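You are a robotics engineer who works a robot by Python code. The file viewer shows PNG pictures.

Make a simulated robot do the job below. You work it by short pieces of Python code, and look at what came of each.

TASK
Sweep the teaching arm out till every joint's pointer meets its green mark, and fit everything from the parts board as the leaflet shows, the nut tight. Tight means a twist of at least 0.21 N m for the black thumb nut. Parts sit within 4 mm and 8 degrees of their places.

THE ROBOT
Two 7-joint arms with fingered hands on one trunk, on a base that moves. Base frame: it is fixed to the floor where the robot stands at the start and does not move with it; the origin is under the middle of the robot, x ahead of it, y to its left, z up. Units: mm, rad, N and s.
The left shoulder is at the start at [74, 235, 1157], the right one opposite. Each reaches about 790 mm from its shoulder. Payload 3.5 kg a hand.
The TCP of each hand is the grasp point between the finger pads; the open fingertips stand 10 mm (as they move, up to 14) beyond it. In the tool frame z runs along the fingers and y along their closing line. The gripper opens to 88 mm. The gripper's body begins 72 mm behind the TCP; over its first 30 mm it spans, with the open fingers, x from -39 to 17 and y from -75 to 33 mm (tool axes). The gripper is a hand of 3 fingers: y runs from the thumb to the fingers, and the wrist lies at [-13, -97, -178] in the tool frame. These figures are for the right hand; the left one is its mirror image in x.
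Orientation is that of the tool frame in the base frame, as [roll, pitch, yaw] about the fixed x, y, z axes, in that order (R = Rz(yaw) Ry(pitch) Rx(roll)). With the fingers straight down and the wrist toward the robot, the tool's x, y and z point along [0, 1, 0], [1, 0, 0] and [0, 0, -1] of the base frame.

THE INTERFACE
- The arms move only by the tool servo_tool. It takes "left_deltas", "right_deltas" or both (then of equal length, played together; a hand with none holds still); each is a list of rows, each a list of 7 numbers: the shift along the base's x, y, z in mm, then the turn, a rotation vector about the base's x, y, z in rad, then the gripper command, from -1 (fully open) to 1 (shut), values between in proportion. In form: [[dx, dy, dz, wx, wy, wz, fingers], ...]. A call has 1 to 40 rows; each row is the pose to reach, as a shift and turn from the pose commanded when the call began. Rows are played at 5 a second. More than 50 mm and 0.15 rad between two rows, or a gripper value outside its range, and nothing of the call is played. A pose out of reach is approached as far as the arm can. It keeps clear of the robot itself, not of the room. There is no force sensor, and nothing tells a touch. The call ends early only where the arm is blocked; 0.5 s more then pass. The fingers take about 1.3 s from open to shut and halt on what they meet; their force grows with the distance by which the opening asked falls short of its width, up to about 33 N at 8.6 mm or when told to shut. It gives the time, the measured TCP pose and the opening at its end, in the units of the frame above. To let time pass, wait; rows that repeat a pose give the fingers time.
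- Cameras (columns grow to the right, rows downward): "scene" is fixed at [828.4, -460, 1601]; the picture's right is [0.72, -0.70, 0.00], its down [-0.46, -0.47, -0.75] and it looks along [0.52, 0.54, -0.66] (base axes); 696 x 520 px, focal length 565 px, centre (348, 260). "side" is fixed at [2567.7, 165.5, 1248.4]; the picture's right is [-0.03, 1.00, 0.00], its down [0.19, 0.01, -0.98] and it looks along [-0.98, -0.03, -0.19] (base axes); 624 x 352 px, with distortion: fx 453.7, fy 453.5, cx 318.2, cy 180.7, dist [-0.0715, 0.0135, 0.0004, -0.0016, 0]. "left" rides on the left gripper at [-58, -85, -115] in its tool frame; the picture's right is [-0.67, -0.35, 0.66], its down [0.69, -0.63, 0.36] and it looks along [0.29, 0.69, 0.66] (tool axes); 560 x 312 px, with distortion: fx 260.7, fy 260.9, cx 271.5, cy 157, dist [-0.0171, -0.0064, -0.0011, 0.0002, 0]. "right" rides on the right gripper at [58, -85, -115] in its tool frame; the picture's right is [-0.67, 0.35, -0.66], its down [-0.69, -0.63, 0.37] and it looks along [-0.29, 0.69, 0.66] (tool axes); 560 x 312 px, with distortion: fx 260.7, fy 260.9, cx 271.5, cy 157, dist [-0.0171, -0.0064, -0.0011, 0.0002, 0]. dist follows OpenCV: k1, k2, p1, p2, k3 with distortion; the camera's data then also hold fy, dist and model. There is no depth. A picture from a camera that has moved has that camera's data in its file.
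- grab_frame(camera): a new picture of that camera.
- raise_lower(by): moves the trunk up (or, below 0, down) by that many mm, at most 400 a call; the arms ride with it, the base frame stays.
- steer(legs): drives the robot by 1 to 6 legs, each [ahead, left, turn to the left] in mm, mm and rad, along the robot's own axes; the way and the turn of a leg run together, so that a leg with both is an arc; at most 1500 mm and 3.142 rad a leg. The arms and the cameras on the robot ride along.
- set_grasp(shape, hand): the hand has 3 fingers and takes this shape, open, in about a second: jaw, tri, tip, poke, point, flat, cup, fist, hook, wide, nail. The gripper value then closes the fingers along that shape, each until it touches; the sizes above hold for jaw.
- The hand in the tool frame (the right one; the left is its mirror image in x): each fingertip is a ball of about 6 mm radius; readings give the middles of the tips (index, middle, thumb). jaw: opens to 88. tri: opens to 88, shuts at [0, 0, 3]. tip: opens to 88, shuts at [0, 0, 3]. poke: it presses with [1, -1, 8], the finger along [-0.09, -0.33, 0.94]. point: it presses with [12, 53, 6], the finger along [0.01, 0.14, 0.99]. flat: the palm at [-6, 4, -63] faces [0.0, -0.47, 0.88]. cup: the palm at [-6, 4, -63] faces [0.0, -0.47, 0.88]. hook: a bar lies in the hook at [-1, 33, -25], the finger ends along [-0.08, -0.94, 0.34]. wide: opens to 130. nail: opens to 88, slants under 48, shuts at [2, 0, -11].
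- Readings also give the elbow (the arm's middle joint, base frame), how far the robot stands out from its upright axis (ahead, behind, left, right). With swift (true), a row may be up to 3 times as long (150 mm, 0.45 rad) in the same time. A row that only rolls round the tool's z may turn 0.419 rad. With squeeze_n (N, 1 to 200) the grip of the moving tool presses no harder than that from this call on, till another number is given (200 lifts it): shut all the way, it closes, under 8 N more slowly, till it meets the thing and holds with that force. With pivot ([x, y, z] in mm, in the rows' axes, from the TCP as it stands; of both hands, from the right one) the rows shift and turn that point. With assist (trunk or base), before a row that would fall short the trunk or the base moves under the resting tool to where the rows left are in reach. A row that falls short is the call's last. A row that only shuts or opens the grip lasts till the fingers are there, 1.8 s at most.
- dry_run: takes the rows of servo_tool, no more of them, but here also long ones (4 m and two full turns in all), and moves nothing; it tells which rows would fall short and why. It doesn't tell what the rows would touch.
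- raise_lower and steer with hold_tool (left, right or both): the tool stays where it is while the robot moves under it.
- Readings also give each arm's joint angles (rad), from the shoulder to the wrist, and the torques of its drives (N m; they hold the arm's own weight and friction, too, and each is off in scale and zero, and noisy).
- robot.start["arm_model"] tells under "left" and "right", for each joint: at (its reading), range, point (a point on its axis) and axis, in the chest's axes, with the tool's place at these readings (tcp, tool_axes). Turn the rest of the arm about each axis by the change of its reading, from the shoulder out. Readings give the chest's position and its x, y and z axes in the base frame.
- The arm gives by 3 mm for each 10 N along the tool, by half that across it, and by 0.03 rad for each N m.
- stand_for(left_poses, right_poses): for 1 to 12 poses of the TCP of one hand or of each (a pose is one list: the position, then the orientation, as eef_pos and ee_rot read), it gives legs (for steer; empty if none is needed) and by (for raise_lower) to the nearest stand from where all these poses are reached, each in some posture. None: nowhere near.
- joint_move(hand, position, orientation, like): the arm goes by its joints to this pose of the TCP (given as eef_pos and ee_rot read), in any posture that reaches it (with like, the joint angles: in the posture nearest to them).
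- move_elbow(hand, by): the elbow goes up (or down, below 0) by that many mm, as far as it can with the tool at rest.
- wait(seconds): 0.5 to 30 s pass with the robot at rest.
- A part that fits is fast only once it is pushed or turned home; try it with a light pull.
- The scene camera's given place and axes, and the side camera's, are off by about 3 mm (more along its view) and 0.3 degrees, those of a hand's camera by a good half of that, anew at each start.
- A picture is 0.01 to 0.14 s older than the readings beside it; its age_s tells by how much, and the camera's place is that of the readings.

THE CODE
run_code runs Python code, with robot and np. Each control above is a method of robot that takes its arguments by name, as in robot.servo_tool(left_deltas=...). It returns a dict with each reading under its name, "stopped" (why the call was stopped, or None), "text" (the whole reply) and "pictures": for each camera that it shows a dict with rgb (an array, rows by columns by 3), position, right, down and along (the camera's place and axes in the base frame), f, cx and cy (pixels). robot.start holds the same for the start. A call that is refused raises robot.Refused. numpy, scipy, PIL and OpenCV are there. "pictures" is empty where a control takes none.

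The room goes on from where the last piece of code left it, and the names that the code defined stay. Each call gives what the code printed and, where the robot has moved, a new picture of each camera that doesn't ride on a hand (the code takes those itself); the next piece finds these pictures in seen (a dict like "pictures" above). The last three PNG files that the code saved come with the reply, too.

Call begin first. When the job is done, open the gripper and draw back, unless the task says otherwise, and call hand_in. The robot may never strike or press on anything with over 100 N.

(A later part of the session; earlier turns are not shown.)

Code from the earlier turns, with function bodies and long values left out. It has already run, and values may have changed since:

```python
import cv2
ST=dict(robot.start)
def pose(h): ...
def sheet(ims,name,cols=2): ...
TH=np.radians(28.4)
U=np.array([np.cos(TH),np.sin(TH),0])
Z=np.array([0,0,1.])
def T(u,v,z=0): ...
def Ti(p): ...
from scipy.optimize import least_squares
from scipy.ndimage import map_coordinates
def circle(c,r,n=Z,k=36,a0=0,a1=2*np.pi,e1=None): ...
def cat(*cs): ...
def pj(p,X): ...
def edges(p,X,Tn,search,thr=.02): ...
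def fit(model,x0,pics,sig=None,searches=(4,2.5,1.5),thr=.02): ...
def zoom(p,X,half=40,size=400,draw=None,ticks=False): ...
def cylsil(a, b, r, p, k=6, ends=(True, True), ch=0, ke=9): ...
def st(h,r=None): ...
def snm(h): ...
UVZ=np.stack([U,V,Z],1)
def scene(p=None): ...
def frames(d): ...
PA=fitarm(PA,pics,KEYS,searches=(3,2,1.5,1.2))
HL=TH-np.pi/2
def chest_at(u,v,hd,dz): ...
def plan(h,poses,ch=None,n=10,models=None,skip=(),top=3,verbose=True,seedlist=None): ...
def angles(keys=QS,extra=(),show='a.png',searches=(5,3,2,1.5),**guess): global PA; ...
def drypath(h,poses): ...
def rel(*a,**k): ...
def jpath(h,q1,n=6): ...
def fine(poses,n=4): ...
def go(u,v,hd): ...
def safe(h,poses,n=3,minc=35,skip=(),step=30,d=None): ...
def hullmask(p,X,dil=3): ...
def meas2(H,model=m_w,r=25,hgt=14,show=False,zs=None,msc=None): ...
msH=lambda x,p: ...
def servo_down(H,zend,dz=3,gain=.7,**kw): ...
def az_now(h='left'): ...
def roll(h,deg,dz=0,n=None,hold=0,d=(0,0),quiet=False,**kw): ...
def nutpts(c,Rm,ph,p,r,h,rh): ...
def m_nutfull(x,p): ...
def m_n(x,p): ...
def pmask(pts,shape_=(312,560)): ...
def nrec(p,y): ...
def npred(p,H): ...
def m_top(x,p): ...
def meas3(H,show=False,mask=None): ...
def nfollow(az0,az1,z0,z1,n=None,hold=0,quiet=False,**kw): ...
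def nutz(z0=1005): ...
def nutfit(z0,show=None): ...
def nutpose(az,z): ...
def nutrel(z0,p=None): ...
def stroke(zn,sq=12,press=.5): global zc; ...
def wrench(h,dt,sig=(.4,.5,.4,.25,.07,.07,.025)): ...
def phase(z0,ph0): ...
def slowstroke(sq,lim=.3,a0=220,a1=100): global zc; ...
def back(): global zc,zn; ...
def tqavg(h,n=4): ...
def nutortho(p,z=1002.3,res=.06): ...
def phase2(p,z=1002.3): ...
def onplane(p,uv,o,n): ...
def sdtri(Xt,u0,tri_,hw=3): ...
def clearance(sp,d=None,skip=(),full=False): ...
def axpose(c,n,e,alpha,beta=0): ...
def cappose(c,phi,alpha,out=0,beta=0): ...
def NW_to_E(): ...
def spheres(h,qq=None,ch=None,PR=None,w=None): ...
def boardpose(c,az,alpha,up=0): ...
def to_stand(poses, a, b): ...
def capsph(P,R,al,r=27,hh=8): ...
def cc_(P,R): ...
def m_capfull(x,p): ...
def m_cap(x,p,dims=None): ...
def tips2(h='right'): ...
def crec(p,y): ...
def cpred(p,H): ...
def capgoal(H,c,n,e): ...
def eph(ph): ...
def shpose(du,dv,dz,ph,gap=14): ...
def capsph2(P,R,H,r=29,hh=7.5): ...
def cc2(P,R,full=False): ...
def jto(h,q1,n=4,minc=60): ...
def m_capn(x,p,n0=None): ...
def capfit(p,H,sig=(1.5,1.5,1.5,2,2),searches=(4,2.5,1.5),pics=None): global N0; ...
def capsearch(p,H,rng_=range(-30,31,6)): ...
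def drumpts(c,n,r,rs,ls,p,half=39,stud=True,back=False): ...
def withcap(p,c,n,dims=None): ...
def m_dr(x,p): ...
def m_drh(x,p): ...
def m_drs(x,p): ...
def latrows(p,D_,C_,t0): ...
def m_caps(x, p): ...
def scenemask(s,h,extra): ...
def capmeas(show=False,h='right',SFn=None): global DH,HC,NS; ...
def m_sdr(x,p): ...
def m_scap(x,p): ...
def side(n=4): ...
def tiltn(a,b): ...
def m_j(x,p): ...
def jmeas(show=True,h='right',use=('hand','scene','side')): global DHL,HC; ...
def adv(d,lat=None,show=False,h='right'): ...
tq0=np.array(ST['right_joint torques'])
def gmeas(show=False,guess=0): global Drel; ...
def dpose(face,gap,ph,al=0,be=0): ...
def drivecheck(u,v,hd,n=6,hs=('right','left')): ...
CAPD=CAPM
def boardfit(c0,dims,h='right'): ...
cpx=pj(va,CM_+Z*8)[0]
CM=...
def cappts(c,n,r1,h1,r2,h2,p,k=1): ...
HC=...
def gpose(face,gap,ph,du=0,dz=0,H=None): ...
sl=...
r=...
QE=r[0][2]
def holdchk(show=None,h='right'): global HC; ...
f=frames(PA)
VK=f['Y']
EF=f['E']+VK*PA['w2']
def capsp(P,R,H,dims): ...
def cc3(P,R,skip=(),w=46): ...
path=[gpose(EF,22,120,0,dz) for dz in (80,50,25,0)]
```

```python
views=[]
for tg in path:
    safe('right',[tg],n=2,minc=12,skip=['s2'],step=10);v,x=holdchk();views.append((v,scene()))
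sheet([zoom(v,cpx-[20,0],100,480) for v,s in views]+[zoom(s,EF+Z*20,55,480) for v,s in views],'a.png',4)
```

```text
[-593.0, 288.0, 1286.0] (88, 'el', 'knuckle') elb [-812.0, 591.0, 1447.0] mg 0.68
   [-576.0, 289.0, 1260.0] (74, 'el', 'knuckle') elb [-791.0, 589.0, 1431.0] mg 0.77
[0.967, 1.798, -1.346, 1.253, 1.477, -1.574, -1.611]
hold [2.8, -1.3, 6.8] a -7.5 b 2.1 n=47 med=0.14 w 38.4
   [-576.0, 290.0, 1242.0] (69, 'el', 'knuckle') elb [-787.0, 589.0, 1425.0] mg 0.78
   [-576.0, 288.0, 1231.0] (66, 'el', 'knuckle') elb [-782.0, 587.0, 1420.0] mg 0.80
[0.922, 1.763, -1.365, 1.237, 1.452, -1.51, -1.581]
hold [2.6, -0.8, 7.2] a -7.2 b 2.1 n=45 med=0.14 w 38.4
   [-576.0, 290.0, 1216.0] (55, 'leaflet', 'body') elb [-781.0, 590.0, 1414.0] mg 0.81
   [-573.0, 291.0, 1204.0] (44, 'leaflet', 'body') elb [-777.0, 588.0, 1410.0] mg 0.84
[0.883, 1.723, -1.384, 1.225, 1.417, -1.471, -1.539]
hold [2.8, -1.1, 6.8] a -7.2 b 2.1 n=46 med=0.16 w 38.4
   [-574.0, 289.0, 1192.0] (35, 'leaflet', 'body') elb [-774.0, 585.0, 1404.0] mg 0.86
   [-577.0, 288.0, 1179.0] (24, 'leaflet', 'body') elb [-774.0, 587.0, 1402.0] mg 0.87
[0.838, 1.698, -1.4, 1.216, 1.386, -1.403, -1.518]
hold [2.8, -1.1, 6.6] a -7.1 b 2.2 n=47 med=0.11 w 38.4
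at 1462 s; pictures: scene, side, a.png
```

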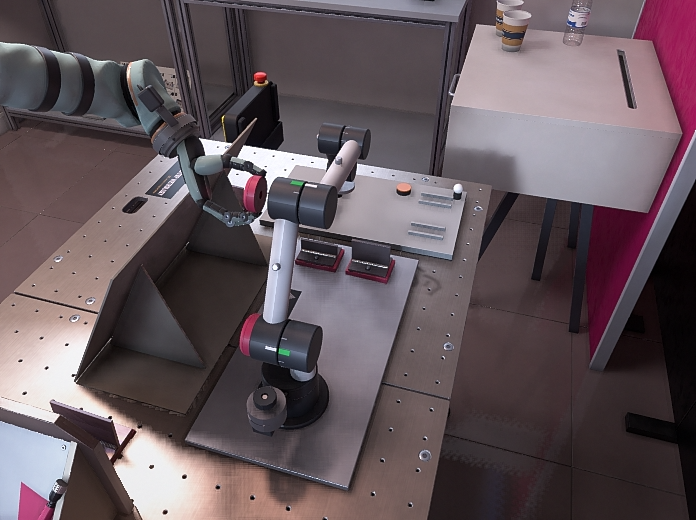

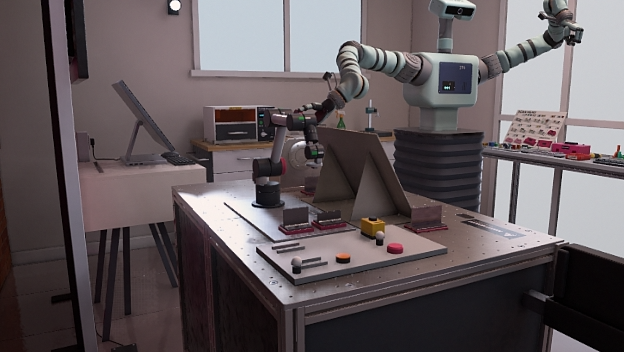

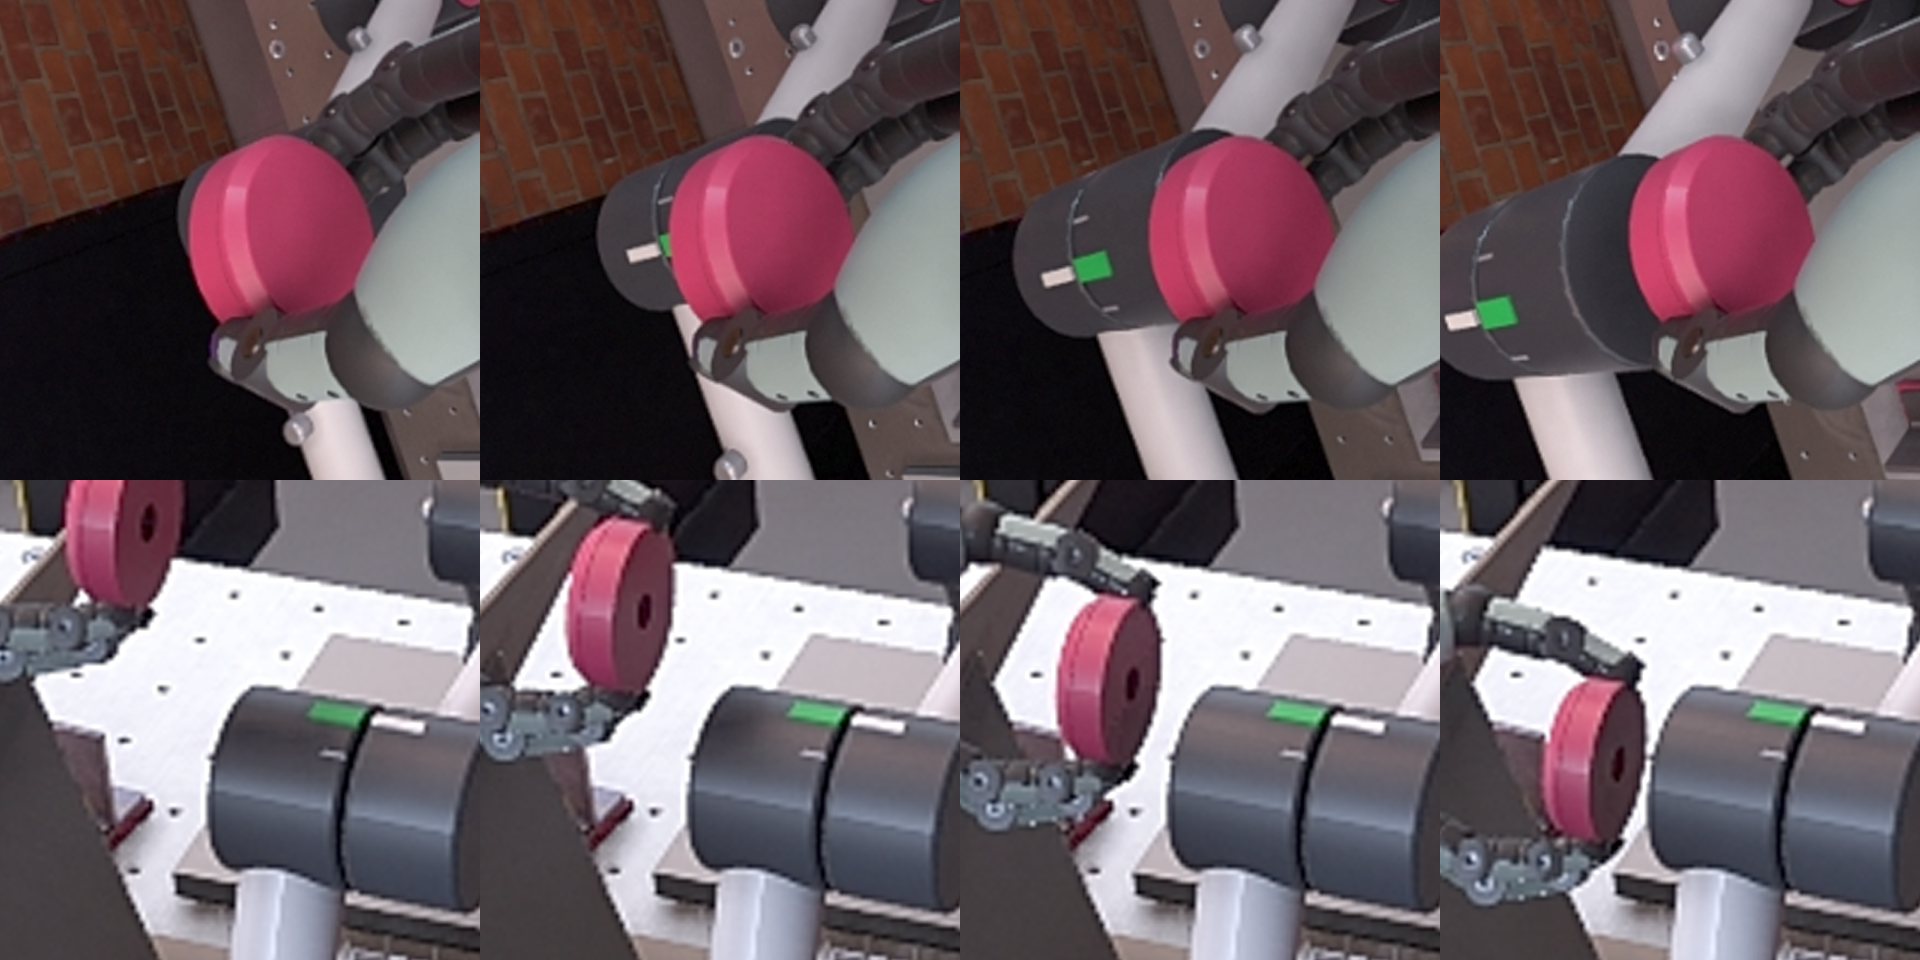

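```python
def latfit(model,c0,p,searches=(3,2,1.5),sig=3):
    r=c0-p['position'];r/=np.linalg.norm(r);e1=np.cross(r,Z if abs(r[2])<.9 else U);e1/=np.linalg.norm(e1);e2=np.cross(r,e1)
    y=fit(lambda y,p:model(c0+e1*y[0]+e2*y[1],p),[0,0],[p],sig=[sig,sig],searches=searches);return c0+e1*y[0]+e2*y[1],fit.info
def combine(obs,D0,d0,prior=None):
    # obs: (pic, drum point, cap point, sigma). Solves for d = cap - drum from the two sight lines in each picture
    d=np.array(d0,float)
    for k in range(3):
        A=[];b=[]
        for p,Dp,Cp,sg in obs:
            rd=Dp-p['position'];Dn=p['position']+rd/np.linalg.norm(rd)*np.linalg.norm(D0-p['position']) if 'P' not in p else Dp
            rc=Cp-p['position'];rc/=np.linalg.norm(rc);e1=np.cross(rc,Z if abs(rc[2])<.9 else U);e1/=np.linalg.norm(e1);e2=np.cross(rc,e1)
            for e in (e1,e2): A.append(e/sg);b.append(e@(p['position']-Dn)/sg)
        if prior is not None:
            for e,val,sg in prior: A.append(e/sg);b.append(val/sg)
        A=np.array(A);b=np.array(b);d=np.linalg.lstsq(A,b,rcond=None)[0]
    return d,A@d-b,np.sqrt(np.diag(UVZ.T@np.linalg.inv(A.T@A)@UVZ))
v,s=views[-1];s=scene()
DRE=[27.8,4.8,7.5,39]
def m_dre(x,p): return drumpts(T(*x[:3]),VK,x[3],4.8,7.5,p,half=x[4],stud=False)
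hv=[withcap(v_,*cpred(v_,HC)) for v_,s_ in views[1:]]
xe=fit(m_dre,np.r_[Ti(EF),27.8,39],hv,sig=[3,3,3,1,1],searches=(5,3,2,1.5));print(xe,fit.info)
s['mask']=hullmask(s,np.r_[circle(EF-Z*30-U*15-VK*20,20,Z)[0]],0)
xs=fit(m_dre,np.r_[Ti(EF),27.8,39],[s],sig=[.5,1,.5,1,1],searches=(3,2,1.5));print(xs,fit.info)
sheet([zoom(hv[-1],EF,90,800,m_dre(xe,hv[-1])[0]),zoom(s,EF,45,800,m_dre(xs,s)[0])],'a.png',2)
```

```text
[-578.3  259.1 1179.9   28.2   38.8] n=80 med=0.29
[-576.4  261.3 1180.1   27.7   41.3] n=36 med=0.19
at 1462 s; pictures: a.png
```

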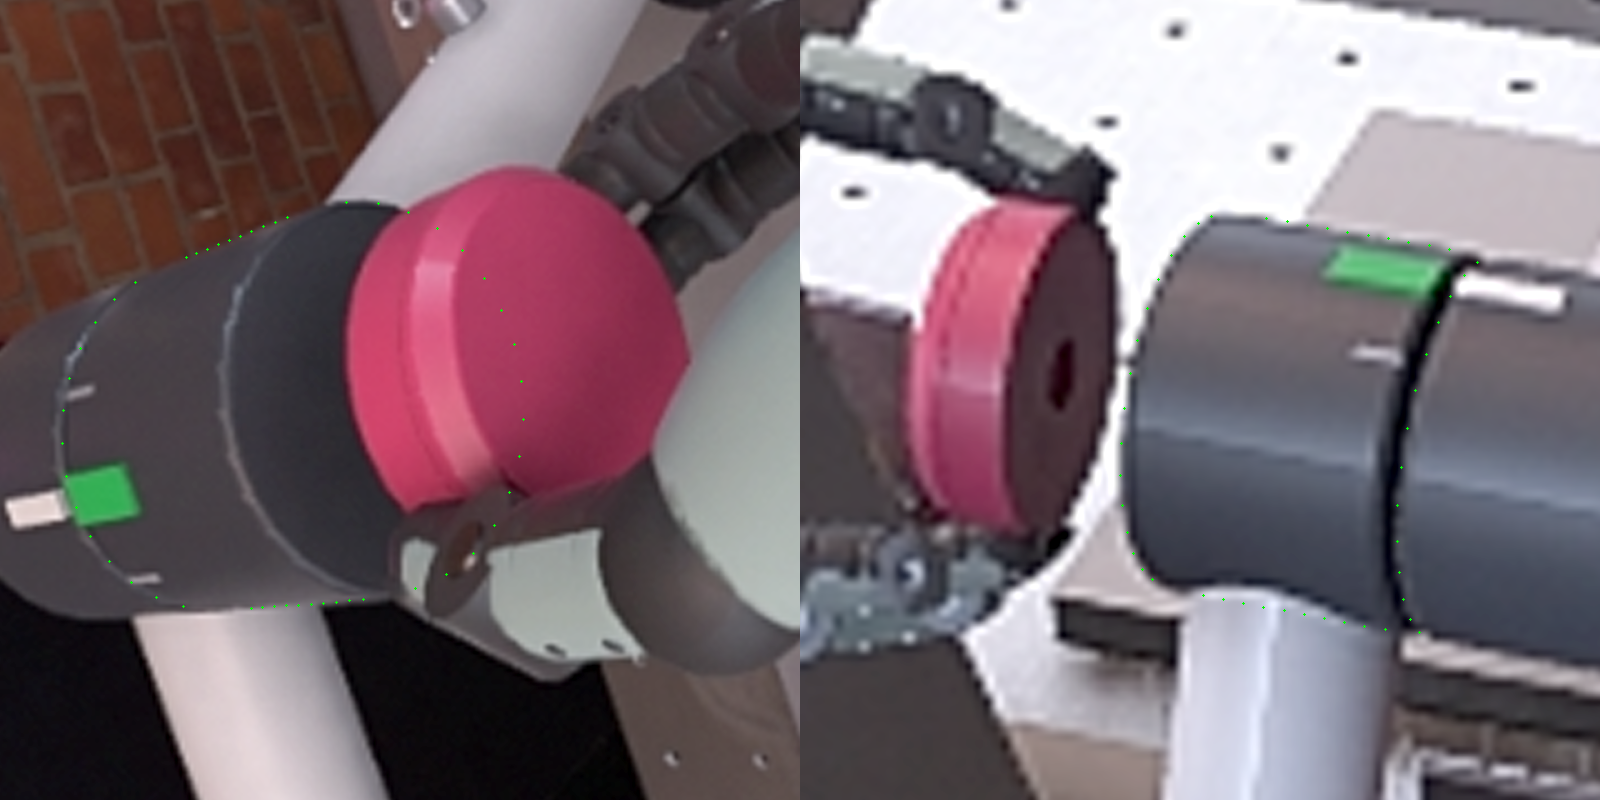

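```python
def ridges(p,X,Tn,search,sign,thr=.004):
    if 'lg' not in p: p['lg']=cv2.GaussianBlur(np.sqrt(p['rgb'].astype('f4')/255+.01),(0,0),.6)
    L=p['lg'].mean(2);uv=pj(p,X);t=pj(p,X+Tn*.2)-uv;t/=np.linalg.norm(t,axis=1)[:,None]+1e-9;n=np.stack([-t[:,1],t[:,0]],1)
    s=np.arange(-search-2,search+2.01,.25);pr=0
    for o in (-1.5,0,1.5):
        pts=uv[:,None,:]+o*t[:,None,:]+s[None,:,None]*n[:,None,:];pr=pr+map_coordinates(L,[pts[...,1],pts[...,0]],order=1,mode='nearest')/3
    g=sign*(pr[:,6:-6]-.5*(pr[:,:-12]+pr[:,12:]));sg=s[6:-6];k=(g*np.exp(-.5*(sg/(search*1.5))**2)).argmax(1);ok=(k>1)&(k<len(sg)-2);k=np.clip(k,2,len(sg)-3);I=np.arange(len(k))
    a,b,c=g[I,k-2],g[I,k],g[I,k+2];off=np.clip(.5*(a-c)/np.minimum(a-2*b+c,-1e-6),-1,1)*.5;H,W=L.shape
    ok&=(b>thr)&(uv[:,0]>3)&(uv[:,0]<W-4)&(uv[:,1]>3)&(uv[:,1]<H-4)
    if 'mask' in p: ok&=~p['mask'][np.clip(uv[:,1].round().astype(int),0,H-1),np.clip(uv[:,0].round().astype(int),0,W-1)]
    return uv+n*(sg[k]+off)[:,None],n,ok
def fit(model,x0,pics,sig=None,searches=(4,2.5,1.5),thr=.02):
    x0=np.array(x0,float);x=x0.copy();sig=np.full(len(x),20.) if sig is None else np.array(sig,float)
    def ed(p,m,se):
        e,n,ok=edges(p,m[0],m[1],se,thr)
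        if len(m)>2:
            for sgn in (1,-1):
                I=m[2]==sgn
                if I.any(): e[I],n[I],ok[I]=ridges(p,m[0][I],m[1][I],se,sgn)
        return e,n,ok
    for se in searches:
        E=[ed(p,model(x,p),se) for p in pics]
        def res(y): return np.concatenate([(((pj(p,model(y,p)[0])-e)*n).sum(1))[ok] for p,(e,n,ok) in zip(pics,E)]+[.5*(y-x0)/sig])
        s=least_squares(res,x,loss='cauchy',f_scale=.6,x_scale=np.minimum(sig,1));x=s.x
    r=s.fun[:-len(x)];fit.info='n=%d med=%.2f'%(len(r),np.median(abs(r)) if len(r) else -1)
    return x
def catk(*parts): return np.concatenate([a[0][0] for a in parts]),np.concatenate([a[0][1] for a in parts]),np.concatenate([np.full(len(a[0][0]),a[1]) for a in parts])
def drum2(c,n,r,L,p,Lb=33):
    w=p['position']-c;hc=w@n;w=w-n*hc;d=np.linalg.norm(w);w/=d;al=np.arccos(r/d)
    sil=cylsil(c-n*(L-1),c,r,p,k=12,ends=(False,False),ch=1.);sil2=cylsil(c-n*(L+Lb),c-n*(L+1),r,p,k=8,ends=(False,False))
    if hc>0: return catk((sil,0),(sil2,0),(circle(c-n*.5,r-.5,n,30,-al,al+.05,w),1),(circle(c-n*.5,r-.3,n,30,al+.05,2*np.pi-al,w),0),(circle(c-n*(L+.7),r-.4,n,16,-al+.3,al-.2,w),1))
    return catk((sil,0),(sil2,0),(circle(c-n*.9,r,n,24,-al+.1,al,w),0),(circle(c-n*L,r,n,16,-al+.2,al-.1,w),-1))
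m_dre=lambda x,p:drum2(T(*x[:3]),VK,x[3],x[4],p)
xe=fit(m_dre,np.r_[xe[:3],28,40],hv,sig=[3,3,3,1,1],searches=(3,2,1.5));print(xe,fit.info)
xe1=fit(m_dre,xe,hv[-1:],sig=[3,3,3,1,1],searches=(3,2,1.5));print(xe1,fit.info)
xs=fit(m_dre,np.r_[Ti(EF),27.8,40],[s],sig=[.5,1,.5,1,1],searches=(3,2,1.5));print(xs,fit.info)
sheet([zoom(hv[-1],EF,90,800,m_dre(xe1,hv[-1])[0]),zoom(s,EF,45,800,m_dre(xs,s)[0])],'a.png',2)
```

```text
[-578.3  259.1 1179.4   28.2   41.8] n=170 med=0.29
[-578.2  259.5 1179.5   28.4   41.9] n=84 med=0.20
[-576.5  261.2 1180.    27.7   40.9] n=64 med=0.14
at 1462 s; pictures: a.png
```

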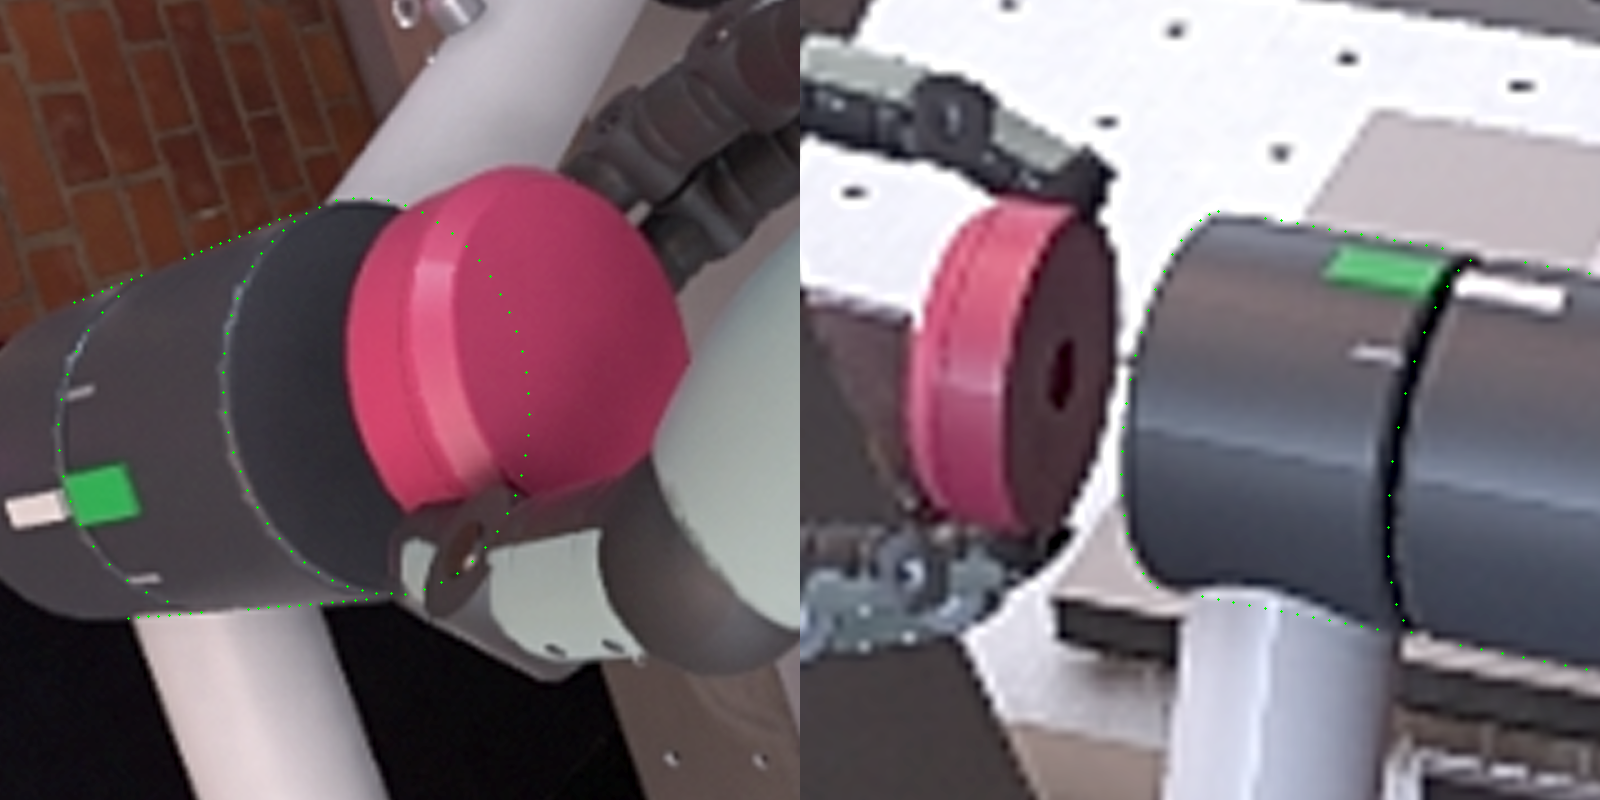

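```python
DSp=T(*xs[:3]);DHp=T(*xe1[:3]);DRH=(28.2,41.8,33);DRS=(xs[3],xs[4],33)
def cmeas(show=True,h='right',guess=None,scn=True):
    global HC,DHp,DSp,DLAST
    p=snm(h);p['mask']=CM;x,n,HC=capfit(p,HC,sig=(1,1,1,2,2),searches=(2.5,1.5,1.2));i1=fit.info;C_=T(*x[:3])
    q=withcap(p,C_,n);md_=lambda c,p:drum2(c,VK,DRH[0],DRH[1],p,DRH[2])
    xd=fit(lambda y,p:md_(T(*y),p),Ti(DHp),[q],sig=[1.5]*3,searches=(3.5,2,1.5));D_=T(*xd);i2=fit.info;d0=C_-D_
    s=scene();ms_=lambda c,p:drum2(c,VK,DRS[0],DRS[1],p,DRS[2])
    s2=withcap(dict(s),DSp+d0,n);s2['mask']=s2['mask']|scenemask(s,h,circle(DSp+d0,5,n)[0]);Ds,i4=latfit(ms_,DSp,s2,searches=(2,1.5,1.2),sig=1.5);DSp=Ds
    s['mask']=scenemask(s,h,np.r_[circle(Ds,DRS[0],VK)[0],circle(Ds-VK*60,DRS[0],VK)[0]])
    mc_=lambda c,p:cat(cappts(c,n,*CAPD,p),circle(c,5.1,n,12))
    Cs,i3=latfit(mc_,Ds+d0,s,searches=(3,2,1.5,1.2))
    rr=(D_-p['position'])/np.linalg.norm(D_-p['position'])
    d,res,sg=combine([(p,D_,C_,.2),(s,Ds,Cs,.25)],Ds,d0,prior=[(rr,rr@d0,2.)]);gap=d@VK;off=d-VK*gap;DLAST=d
    print('gap %.2f'%gap,'off',(off@UVZ)[[0,2]].round(2).tolist(),'n',np.degrees((n-VK)@UVZ)[[0,2]].round(1).tolist(),'| handonly',np.array([d0@U,d0@VK,d0@Z]).round(1).tolist(),'res',res.round(1).tolist(),'sg',sg.round(2).tolist(),'HC',HC[0].round(1).tolist(),i1,i2,i3,i4,'w',ST[h+'_grip_width'],'dtq',(np.array(ST[h+'_joint torques'])-tq0).round(1)[:4].tolist())
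    if show: sheet([zoom(p,C_-VK*15,85,800,np.r_[m_capn(x,p)[0],md_(D_,p)[0]]),zoom(s,Ds,42,800,np.r_[mc_(Cs,s)[0],ms_(Ds,s)[0]])],'a.png',2)
    return dict(gap=gap,off=off,n=n,C=C_,D=D_,p=p,s=s)
tq0=np.array(ST['right_joint torques'])
for k in range(2): m=cmeas()
```

```text
gap 20.39 off [0.64, 0.05] n [-1.9, 1.3] | handonly [0.4, 21.2, 1.1] res [0.5, 0.7, 0.7, -0.8, 0.6] sg [0.19, 0.21, 0.23] HC [2.8, -1.1, 6.7] n=47 med=0.12 n=84 med=0.21 n=54 med=0.16 n=73 med=0.15 w 38.4 dtq [0.0, 0.0, 0.0, 0.0]
gap 20.36 off [0.61, 0.05] n [-1.6, 1.3] | handonly [0.4, 21.1, 1.0] res [0.5, 0.6, 0.7, -0.7, 0.6] sg [0.19, 0.21, 0.23] HC [2.8, -1.0, 6.7] n=47 med=0.13 n=84 med=0.22 n=54 med=0.18 n=74 med=0.16 w 38.4 dtq [0.0, 0.0, 0.0, 0.0]
at 1462 s; pictures: a.png
```

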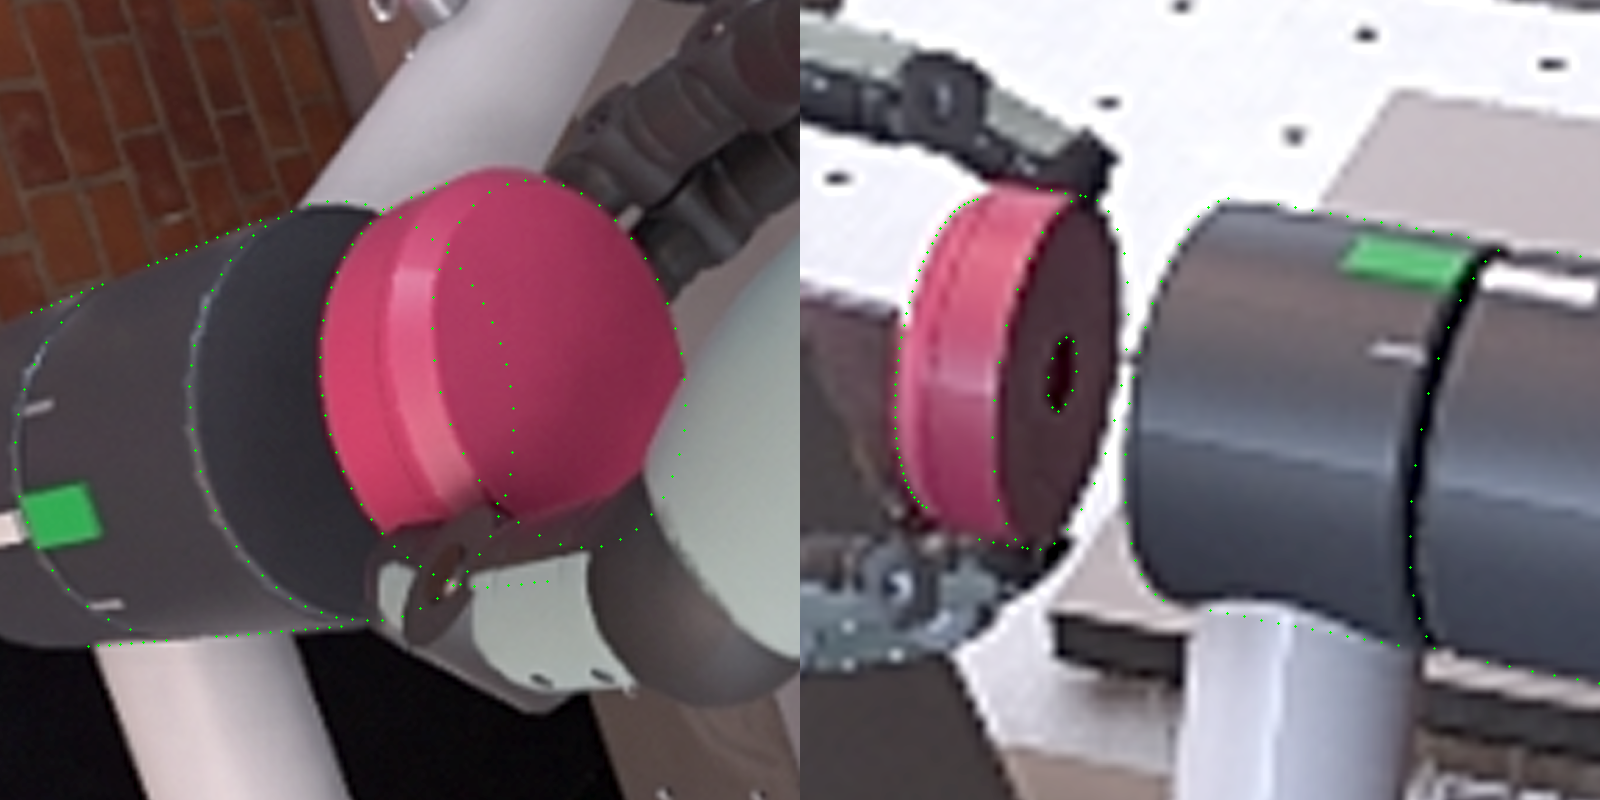

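```python
def cadv(d,m,k=1.,tilt=0.,show=False,h='right',axis=None):
    ax=VK if axis is None else axis
    w=np.cross(m['n'],ax)*tilt;P,R=pose(h);v=-ax*d-m['off']*k+np.cross(w,P-m['C'])
    rel(h,v,w,tf=False,n=max(2,int(abs(d)/2)+1),quiet=True);return cmeas(show)
m=cadv(5,m,1,1)
m=cadv(4,m,.8,0)
m=cadv(m['gap']-8.7,m,.8,0,True)
```

```text
gap 15.70 off [-0.09, -1.07] n [-0.0, 0.2] | handonly [-0.1, 16.4, 0.1] res [1.3, 1.6, 1.8, -1.8, 0.6] sg [0.19, 0.21, 0.23] HC [2.8, -1.1, 6.7] n=46 med=0.11 n=83 med=0.21 n=46 med=0.33 n=64 med=0.15 w 38.4 dtq [-0.8, 1.2, -0.3, -0.1]
gap 11.48 off [0.61, -0.2] n [0.1, 0.2] | handonly [0.3, 12.6, 1.0] res [0.0, 0.0, -0.0, -0.1, 0.8] sg [0.19, 0.21, 0.23] HC [2.8, -1.0, 6.7] n=47 med=0.09 n=79 med=0.24 n=35 med=0.17 n=61 med=0.15 w 38.4 dtq [-0.7, 0.8, -0.4, 0.1]
gap 8.25 off [-0.73, 0.3] n [0.0, 0.2] | handonly [-0.9, 9.2, 1.3] res [0.2, 0.2, 0.2, -0.3, 0.7] sg [0.19, 0.21, 0.23] HC [2.8, -1.0, 6.7] n=47 med=0.11 n=74 med=0.20 n=37 med=0.18 n=57 med=0.16 w 38.4 dtq [-0.7, 0.5, -0.6, 0.1]
at 1464 s; pictures: scene, side, a.png
```

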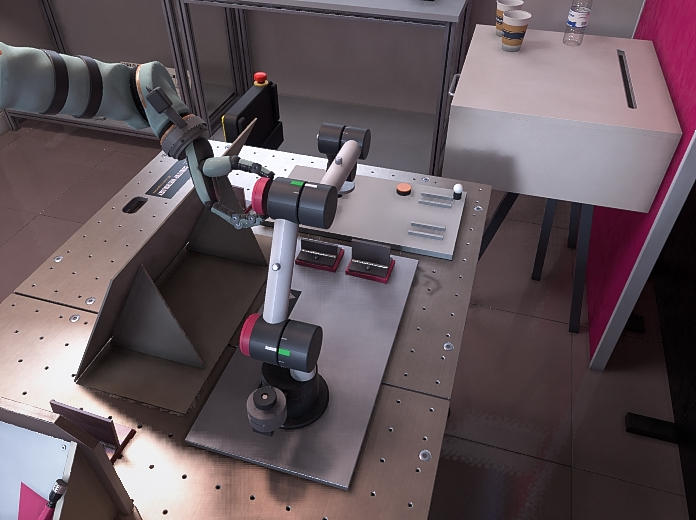

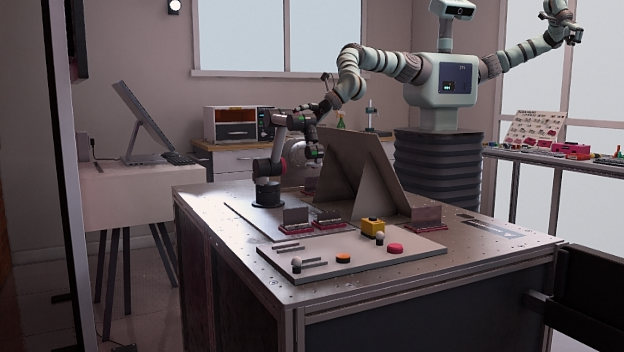

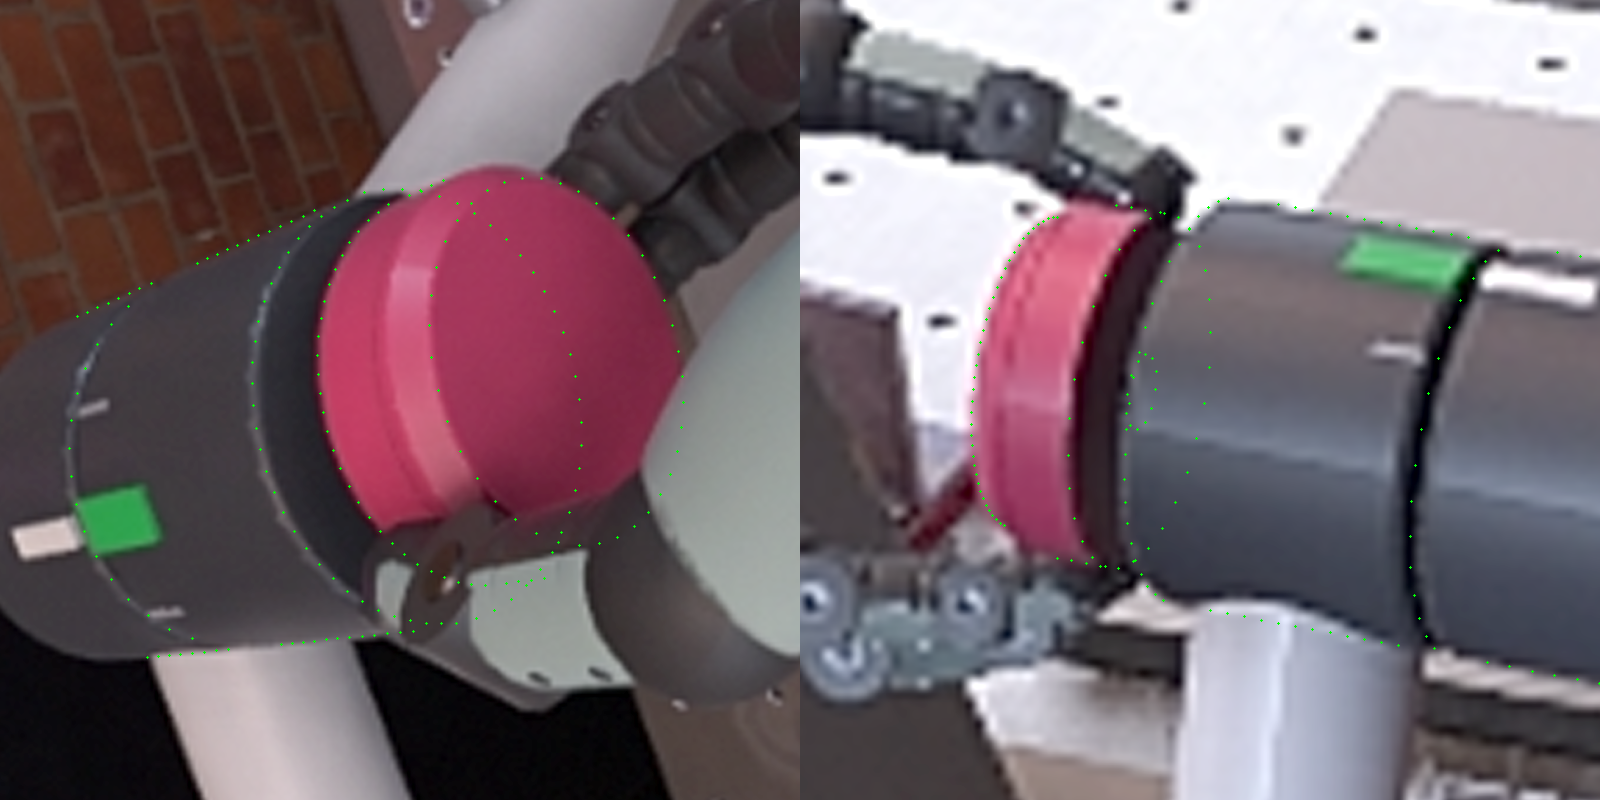

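```python
tq0=np.array(ST['right_joint torques'])
m=cadv(1.5,m,.6)
m=cadv(2,m,.5)
m=cadv(2,m,.3,0,True)
print(wrench('right',np.array(ST['right_joint torques'])-tq0))
```

```text
gap 7.66 off [0.49, -0.3] n [0.0, 0.2] | handonly [0.3, 8.8, 0.9] res [0.2, 0.2, 0.1, -0.3, 0.8] sg [0.19, 0.21, 0.23] HC [2.8, -1.0, 6.7] n=47 med=0.10 n=75 med=0.25 n=36 med=0.13 n=56 med=0.15 w 38.4 dtq [0.0, -0.3, 0.4, -0.4]
gap 5.88 off [0.21, 0.63] n [-0.4, 0.6] | handonly [-0.0, 7.2, 1.9] res [-0.0, -0.1, -0.2, 0.0, 0.9] sg [0.19, 0.21, 0.23] HC [3.2, -0.9, 6.4] n=49 med=0.14 n=73 med=0.22 n=38 med=0.17 n=56 med=0.14 w 38.5 dtq [0.4, 0.5, 0.2, -1.0]
gap 3.18 off [-0.17, 0.48] n [-0.4, 0.9] | handonly [-0.4, 4.3, 1.6] res [-0.1, -0.1, -0.2, 0.1, 0.8] sg [0.19, 0.21, 0.23] HC [3.1, -0.7, 6.7] n=48 med=0.12 n=71 med=0.21 n=29 med=0.14 n=54 med=0.13 w 38.8 dtq [1.1, 1.0, 0.5, -1.2]
(array([ 0.6, -1.4,  2.5]), array([ 0.3,  0.1, -0.2]))
at 1466 s; pictures: scene, side, a.png
```

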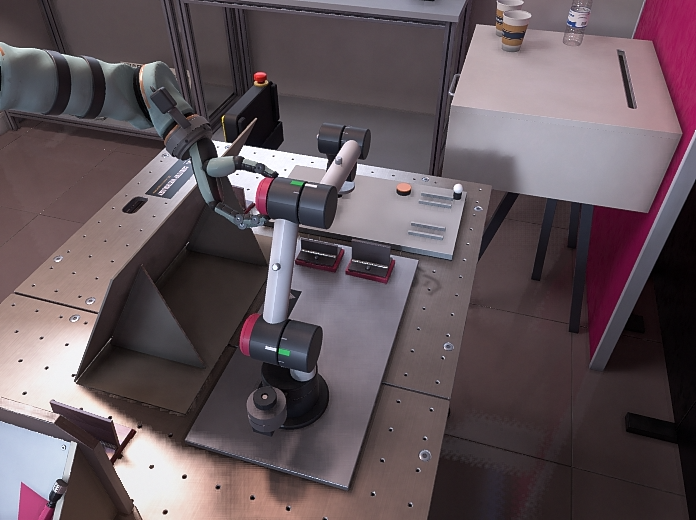

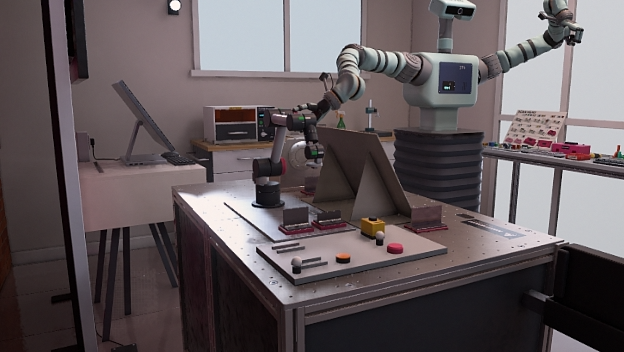

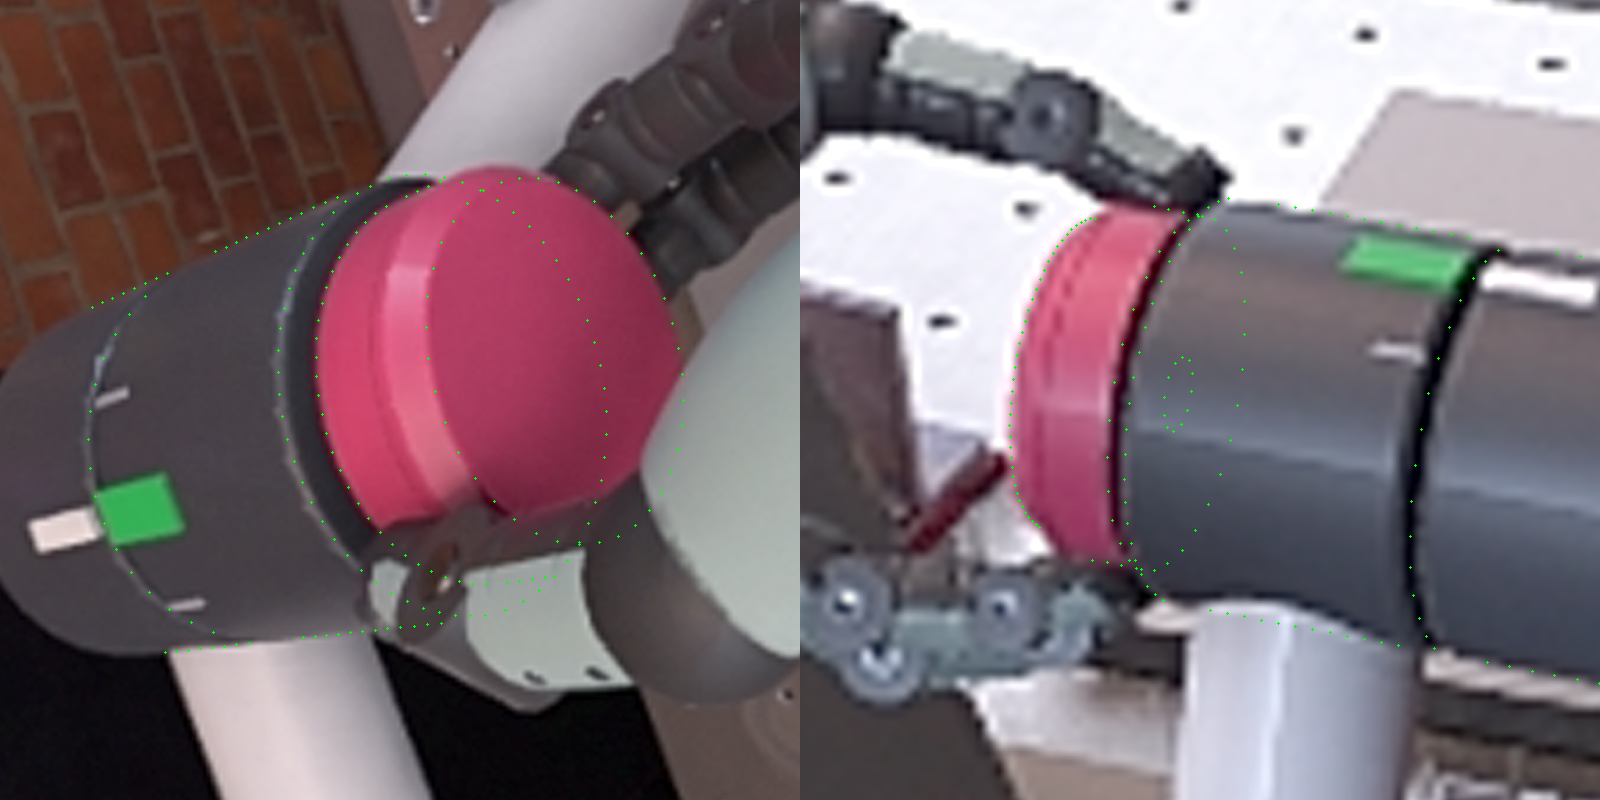

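```python
for k in range(3):
    m=cadv(1.5,m,0,0,True);print(wrench('right',np.array(ST['right_joint torques'])-tq0)[0],np.array(ST['right_fingertips']).tolist())
```

```text
gap 2.18 off [-0.19, 0.45] n [0.1, 0.3] | handonly [-0.4, 3.2, 1.4] res [0.0, -0.0, -0.1, -0.1, 0.7] sg [0.19, 0.21, 0.23] HC [3.2, -0.7, 6.7] n=48 med=0.16 n=71 med=0.23 n=32 med=0.11 n=54 med=0.14 w 38.8 dtq [0.2, -0.0, 0.1, -0.7]
[ 0.8 -2.4 -0.3] [[8.4, 25.1, 2.7], [-6.9, 24.2, 2.9], [0.5, -26.7, 1.9]]
gap 1.22 off [-0.11, 0.49] n [0.3, -0.5] | handonly [-0.3, 2.2, 1.4] res [-0.1, -0.2, -0.3, 0.2, 0.7] sg [0.19, 0.21, 0.23] HC [3.1, -0.5, 6.6] n=50 med=0.16 n=69 med=0.21 n=31 med=0.12 n=54 med=0.13 w 38.9 dtq [0.3, 1.1, 0.1, -0.7]
[-0.2 -1.6  0.9] [[8.4, 25.1, 2.7], [-6.9, 24.2, 2.9], [0.5, -27.3, 1.8]]
gap 1.16 off [-0.14, 0.56] n [-0.5, 0.1] | handonly [-0.3, 2.2, 1.5] res [-0.0, -0.1, -0.1, -0.0, 0.7] sg [0.19, 0.21, 0.23] HC [3.0, -0.3, 6.8] n=47 med=0.11 n=69 med=0.22 n=31 med=0.09 n=54 med=0.15 w 38.0 dtq [0.2, 2.8, 0.1, -2.3]
[-0.3 -6.7  1.5] [[8.4, 25.1, 2.7], [-6.9, 24.2, 2.9], [0.5, -27.3, 1.8]]
at 1469 s; pictures: scene, side, a.png
```

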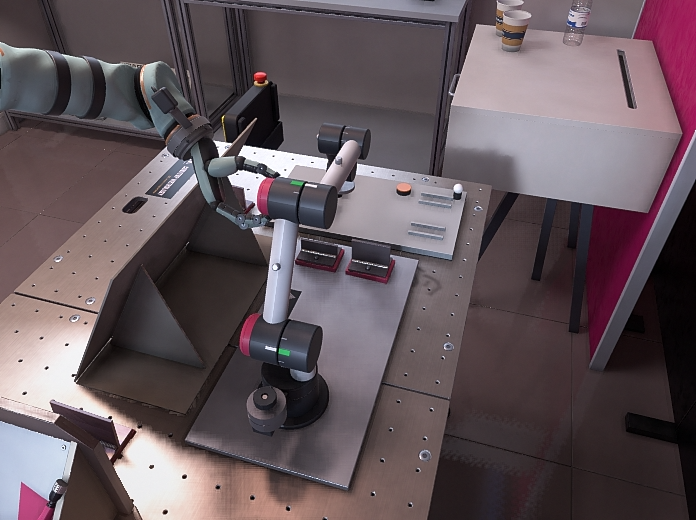

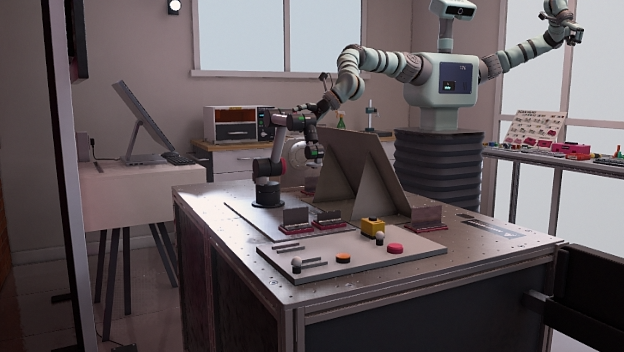

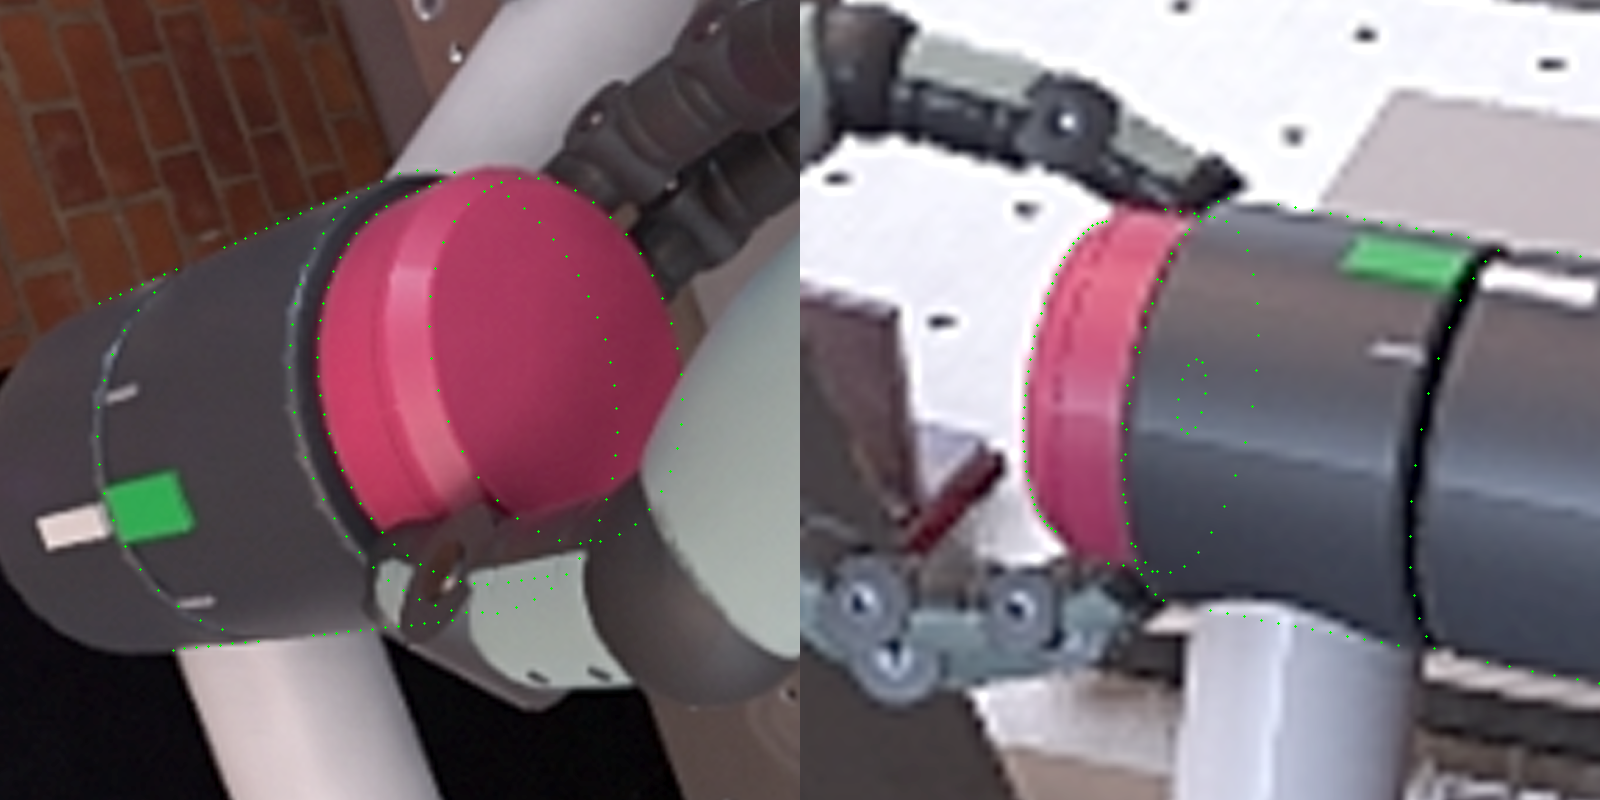

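```python
m=cadv(1,m,0,0,True);print(wrench('right',np.array(ST['right_joint torques'])-tq0)[0])
for d in (-2,-1.5,-1,-1,-1):
    m=cadv(d,m,0,0,True);print(wrench('right',np.array(ST['right_joint torques'])-tq0)[0])
    if m['gap']>2.2: break
```

```text
gap 1.12 off [-0.03, 0.55] n [-0.9, -0.0] | handonly [-0.2, 2.2, 1.7] res [0.2, 0.2, 0.2, -0.3, 0.8] sg [0.19, 0.21, 0.23] HC [3.0, -0.3, 6.7] n=48 med=0.12 n=68 med=0.20 n=28 med=0.08 n=54 med=0.15 w 38.0 dtq [1.1, 3.8, 0.2, -2.7]
[ 0.  -7.2  3.4]
gap 1.15 off [-0.1, 0.49] n [-0.7, -0.1] | handonly [-0.2, 2.3, 1.7] res [0.1, 0.2, 0.1, -0.3, 0.8] sg [0.19, 0.21, 0.23] HC [3.0, -0.4, 6.7] n=48 med=0.11 n=68 med=0.21 n=28 med=0.07 n=54 med=0.15 w 38.0 dtq [0.3, 3.1, -0.1, -1.6]
[-1.7 -3.   2.5]
gap 1.75 off [-0.17, 0.29] n [-0.4, 0.3] | handonly [-0.4, 2.9, 1.4] res [-0.2, -0.3, -0.3, 0.2, 0.8] sg [0.19, 0.21, 0.23] HC [3.2, -0.2, 6.8] n=48 med=0.11 n=71 med=0.22 n=30 med=0.09 n=54 med=0.14 w 38.0 dtq [0.2, 1.3, -0.3, -0.5]
[-1.5 -0.   1. ]
gap 2.20 off [-0.37, 0.09] n [-0.4, 0.3] | handonly [-0.5, 3.2, 1.1] res [0.1, 0.1, 0.0, -0.1, 0.7] sg [0.19, 0.21, 0.23] HC [3.2, -0.2, 6.9] n=48 med=0.13 n=71 med=0.24 n=29 med=0.12 n=53 med=0.15 w 38.0 dtq [-0.0, 1.1, 0.2, -0.5]
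[-1.3  0.   0.8]
at 1471 s; pictures: scene, side, a.png
```

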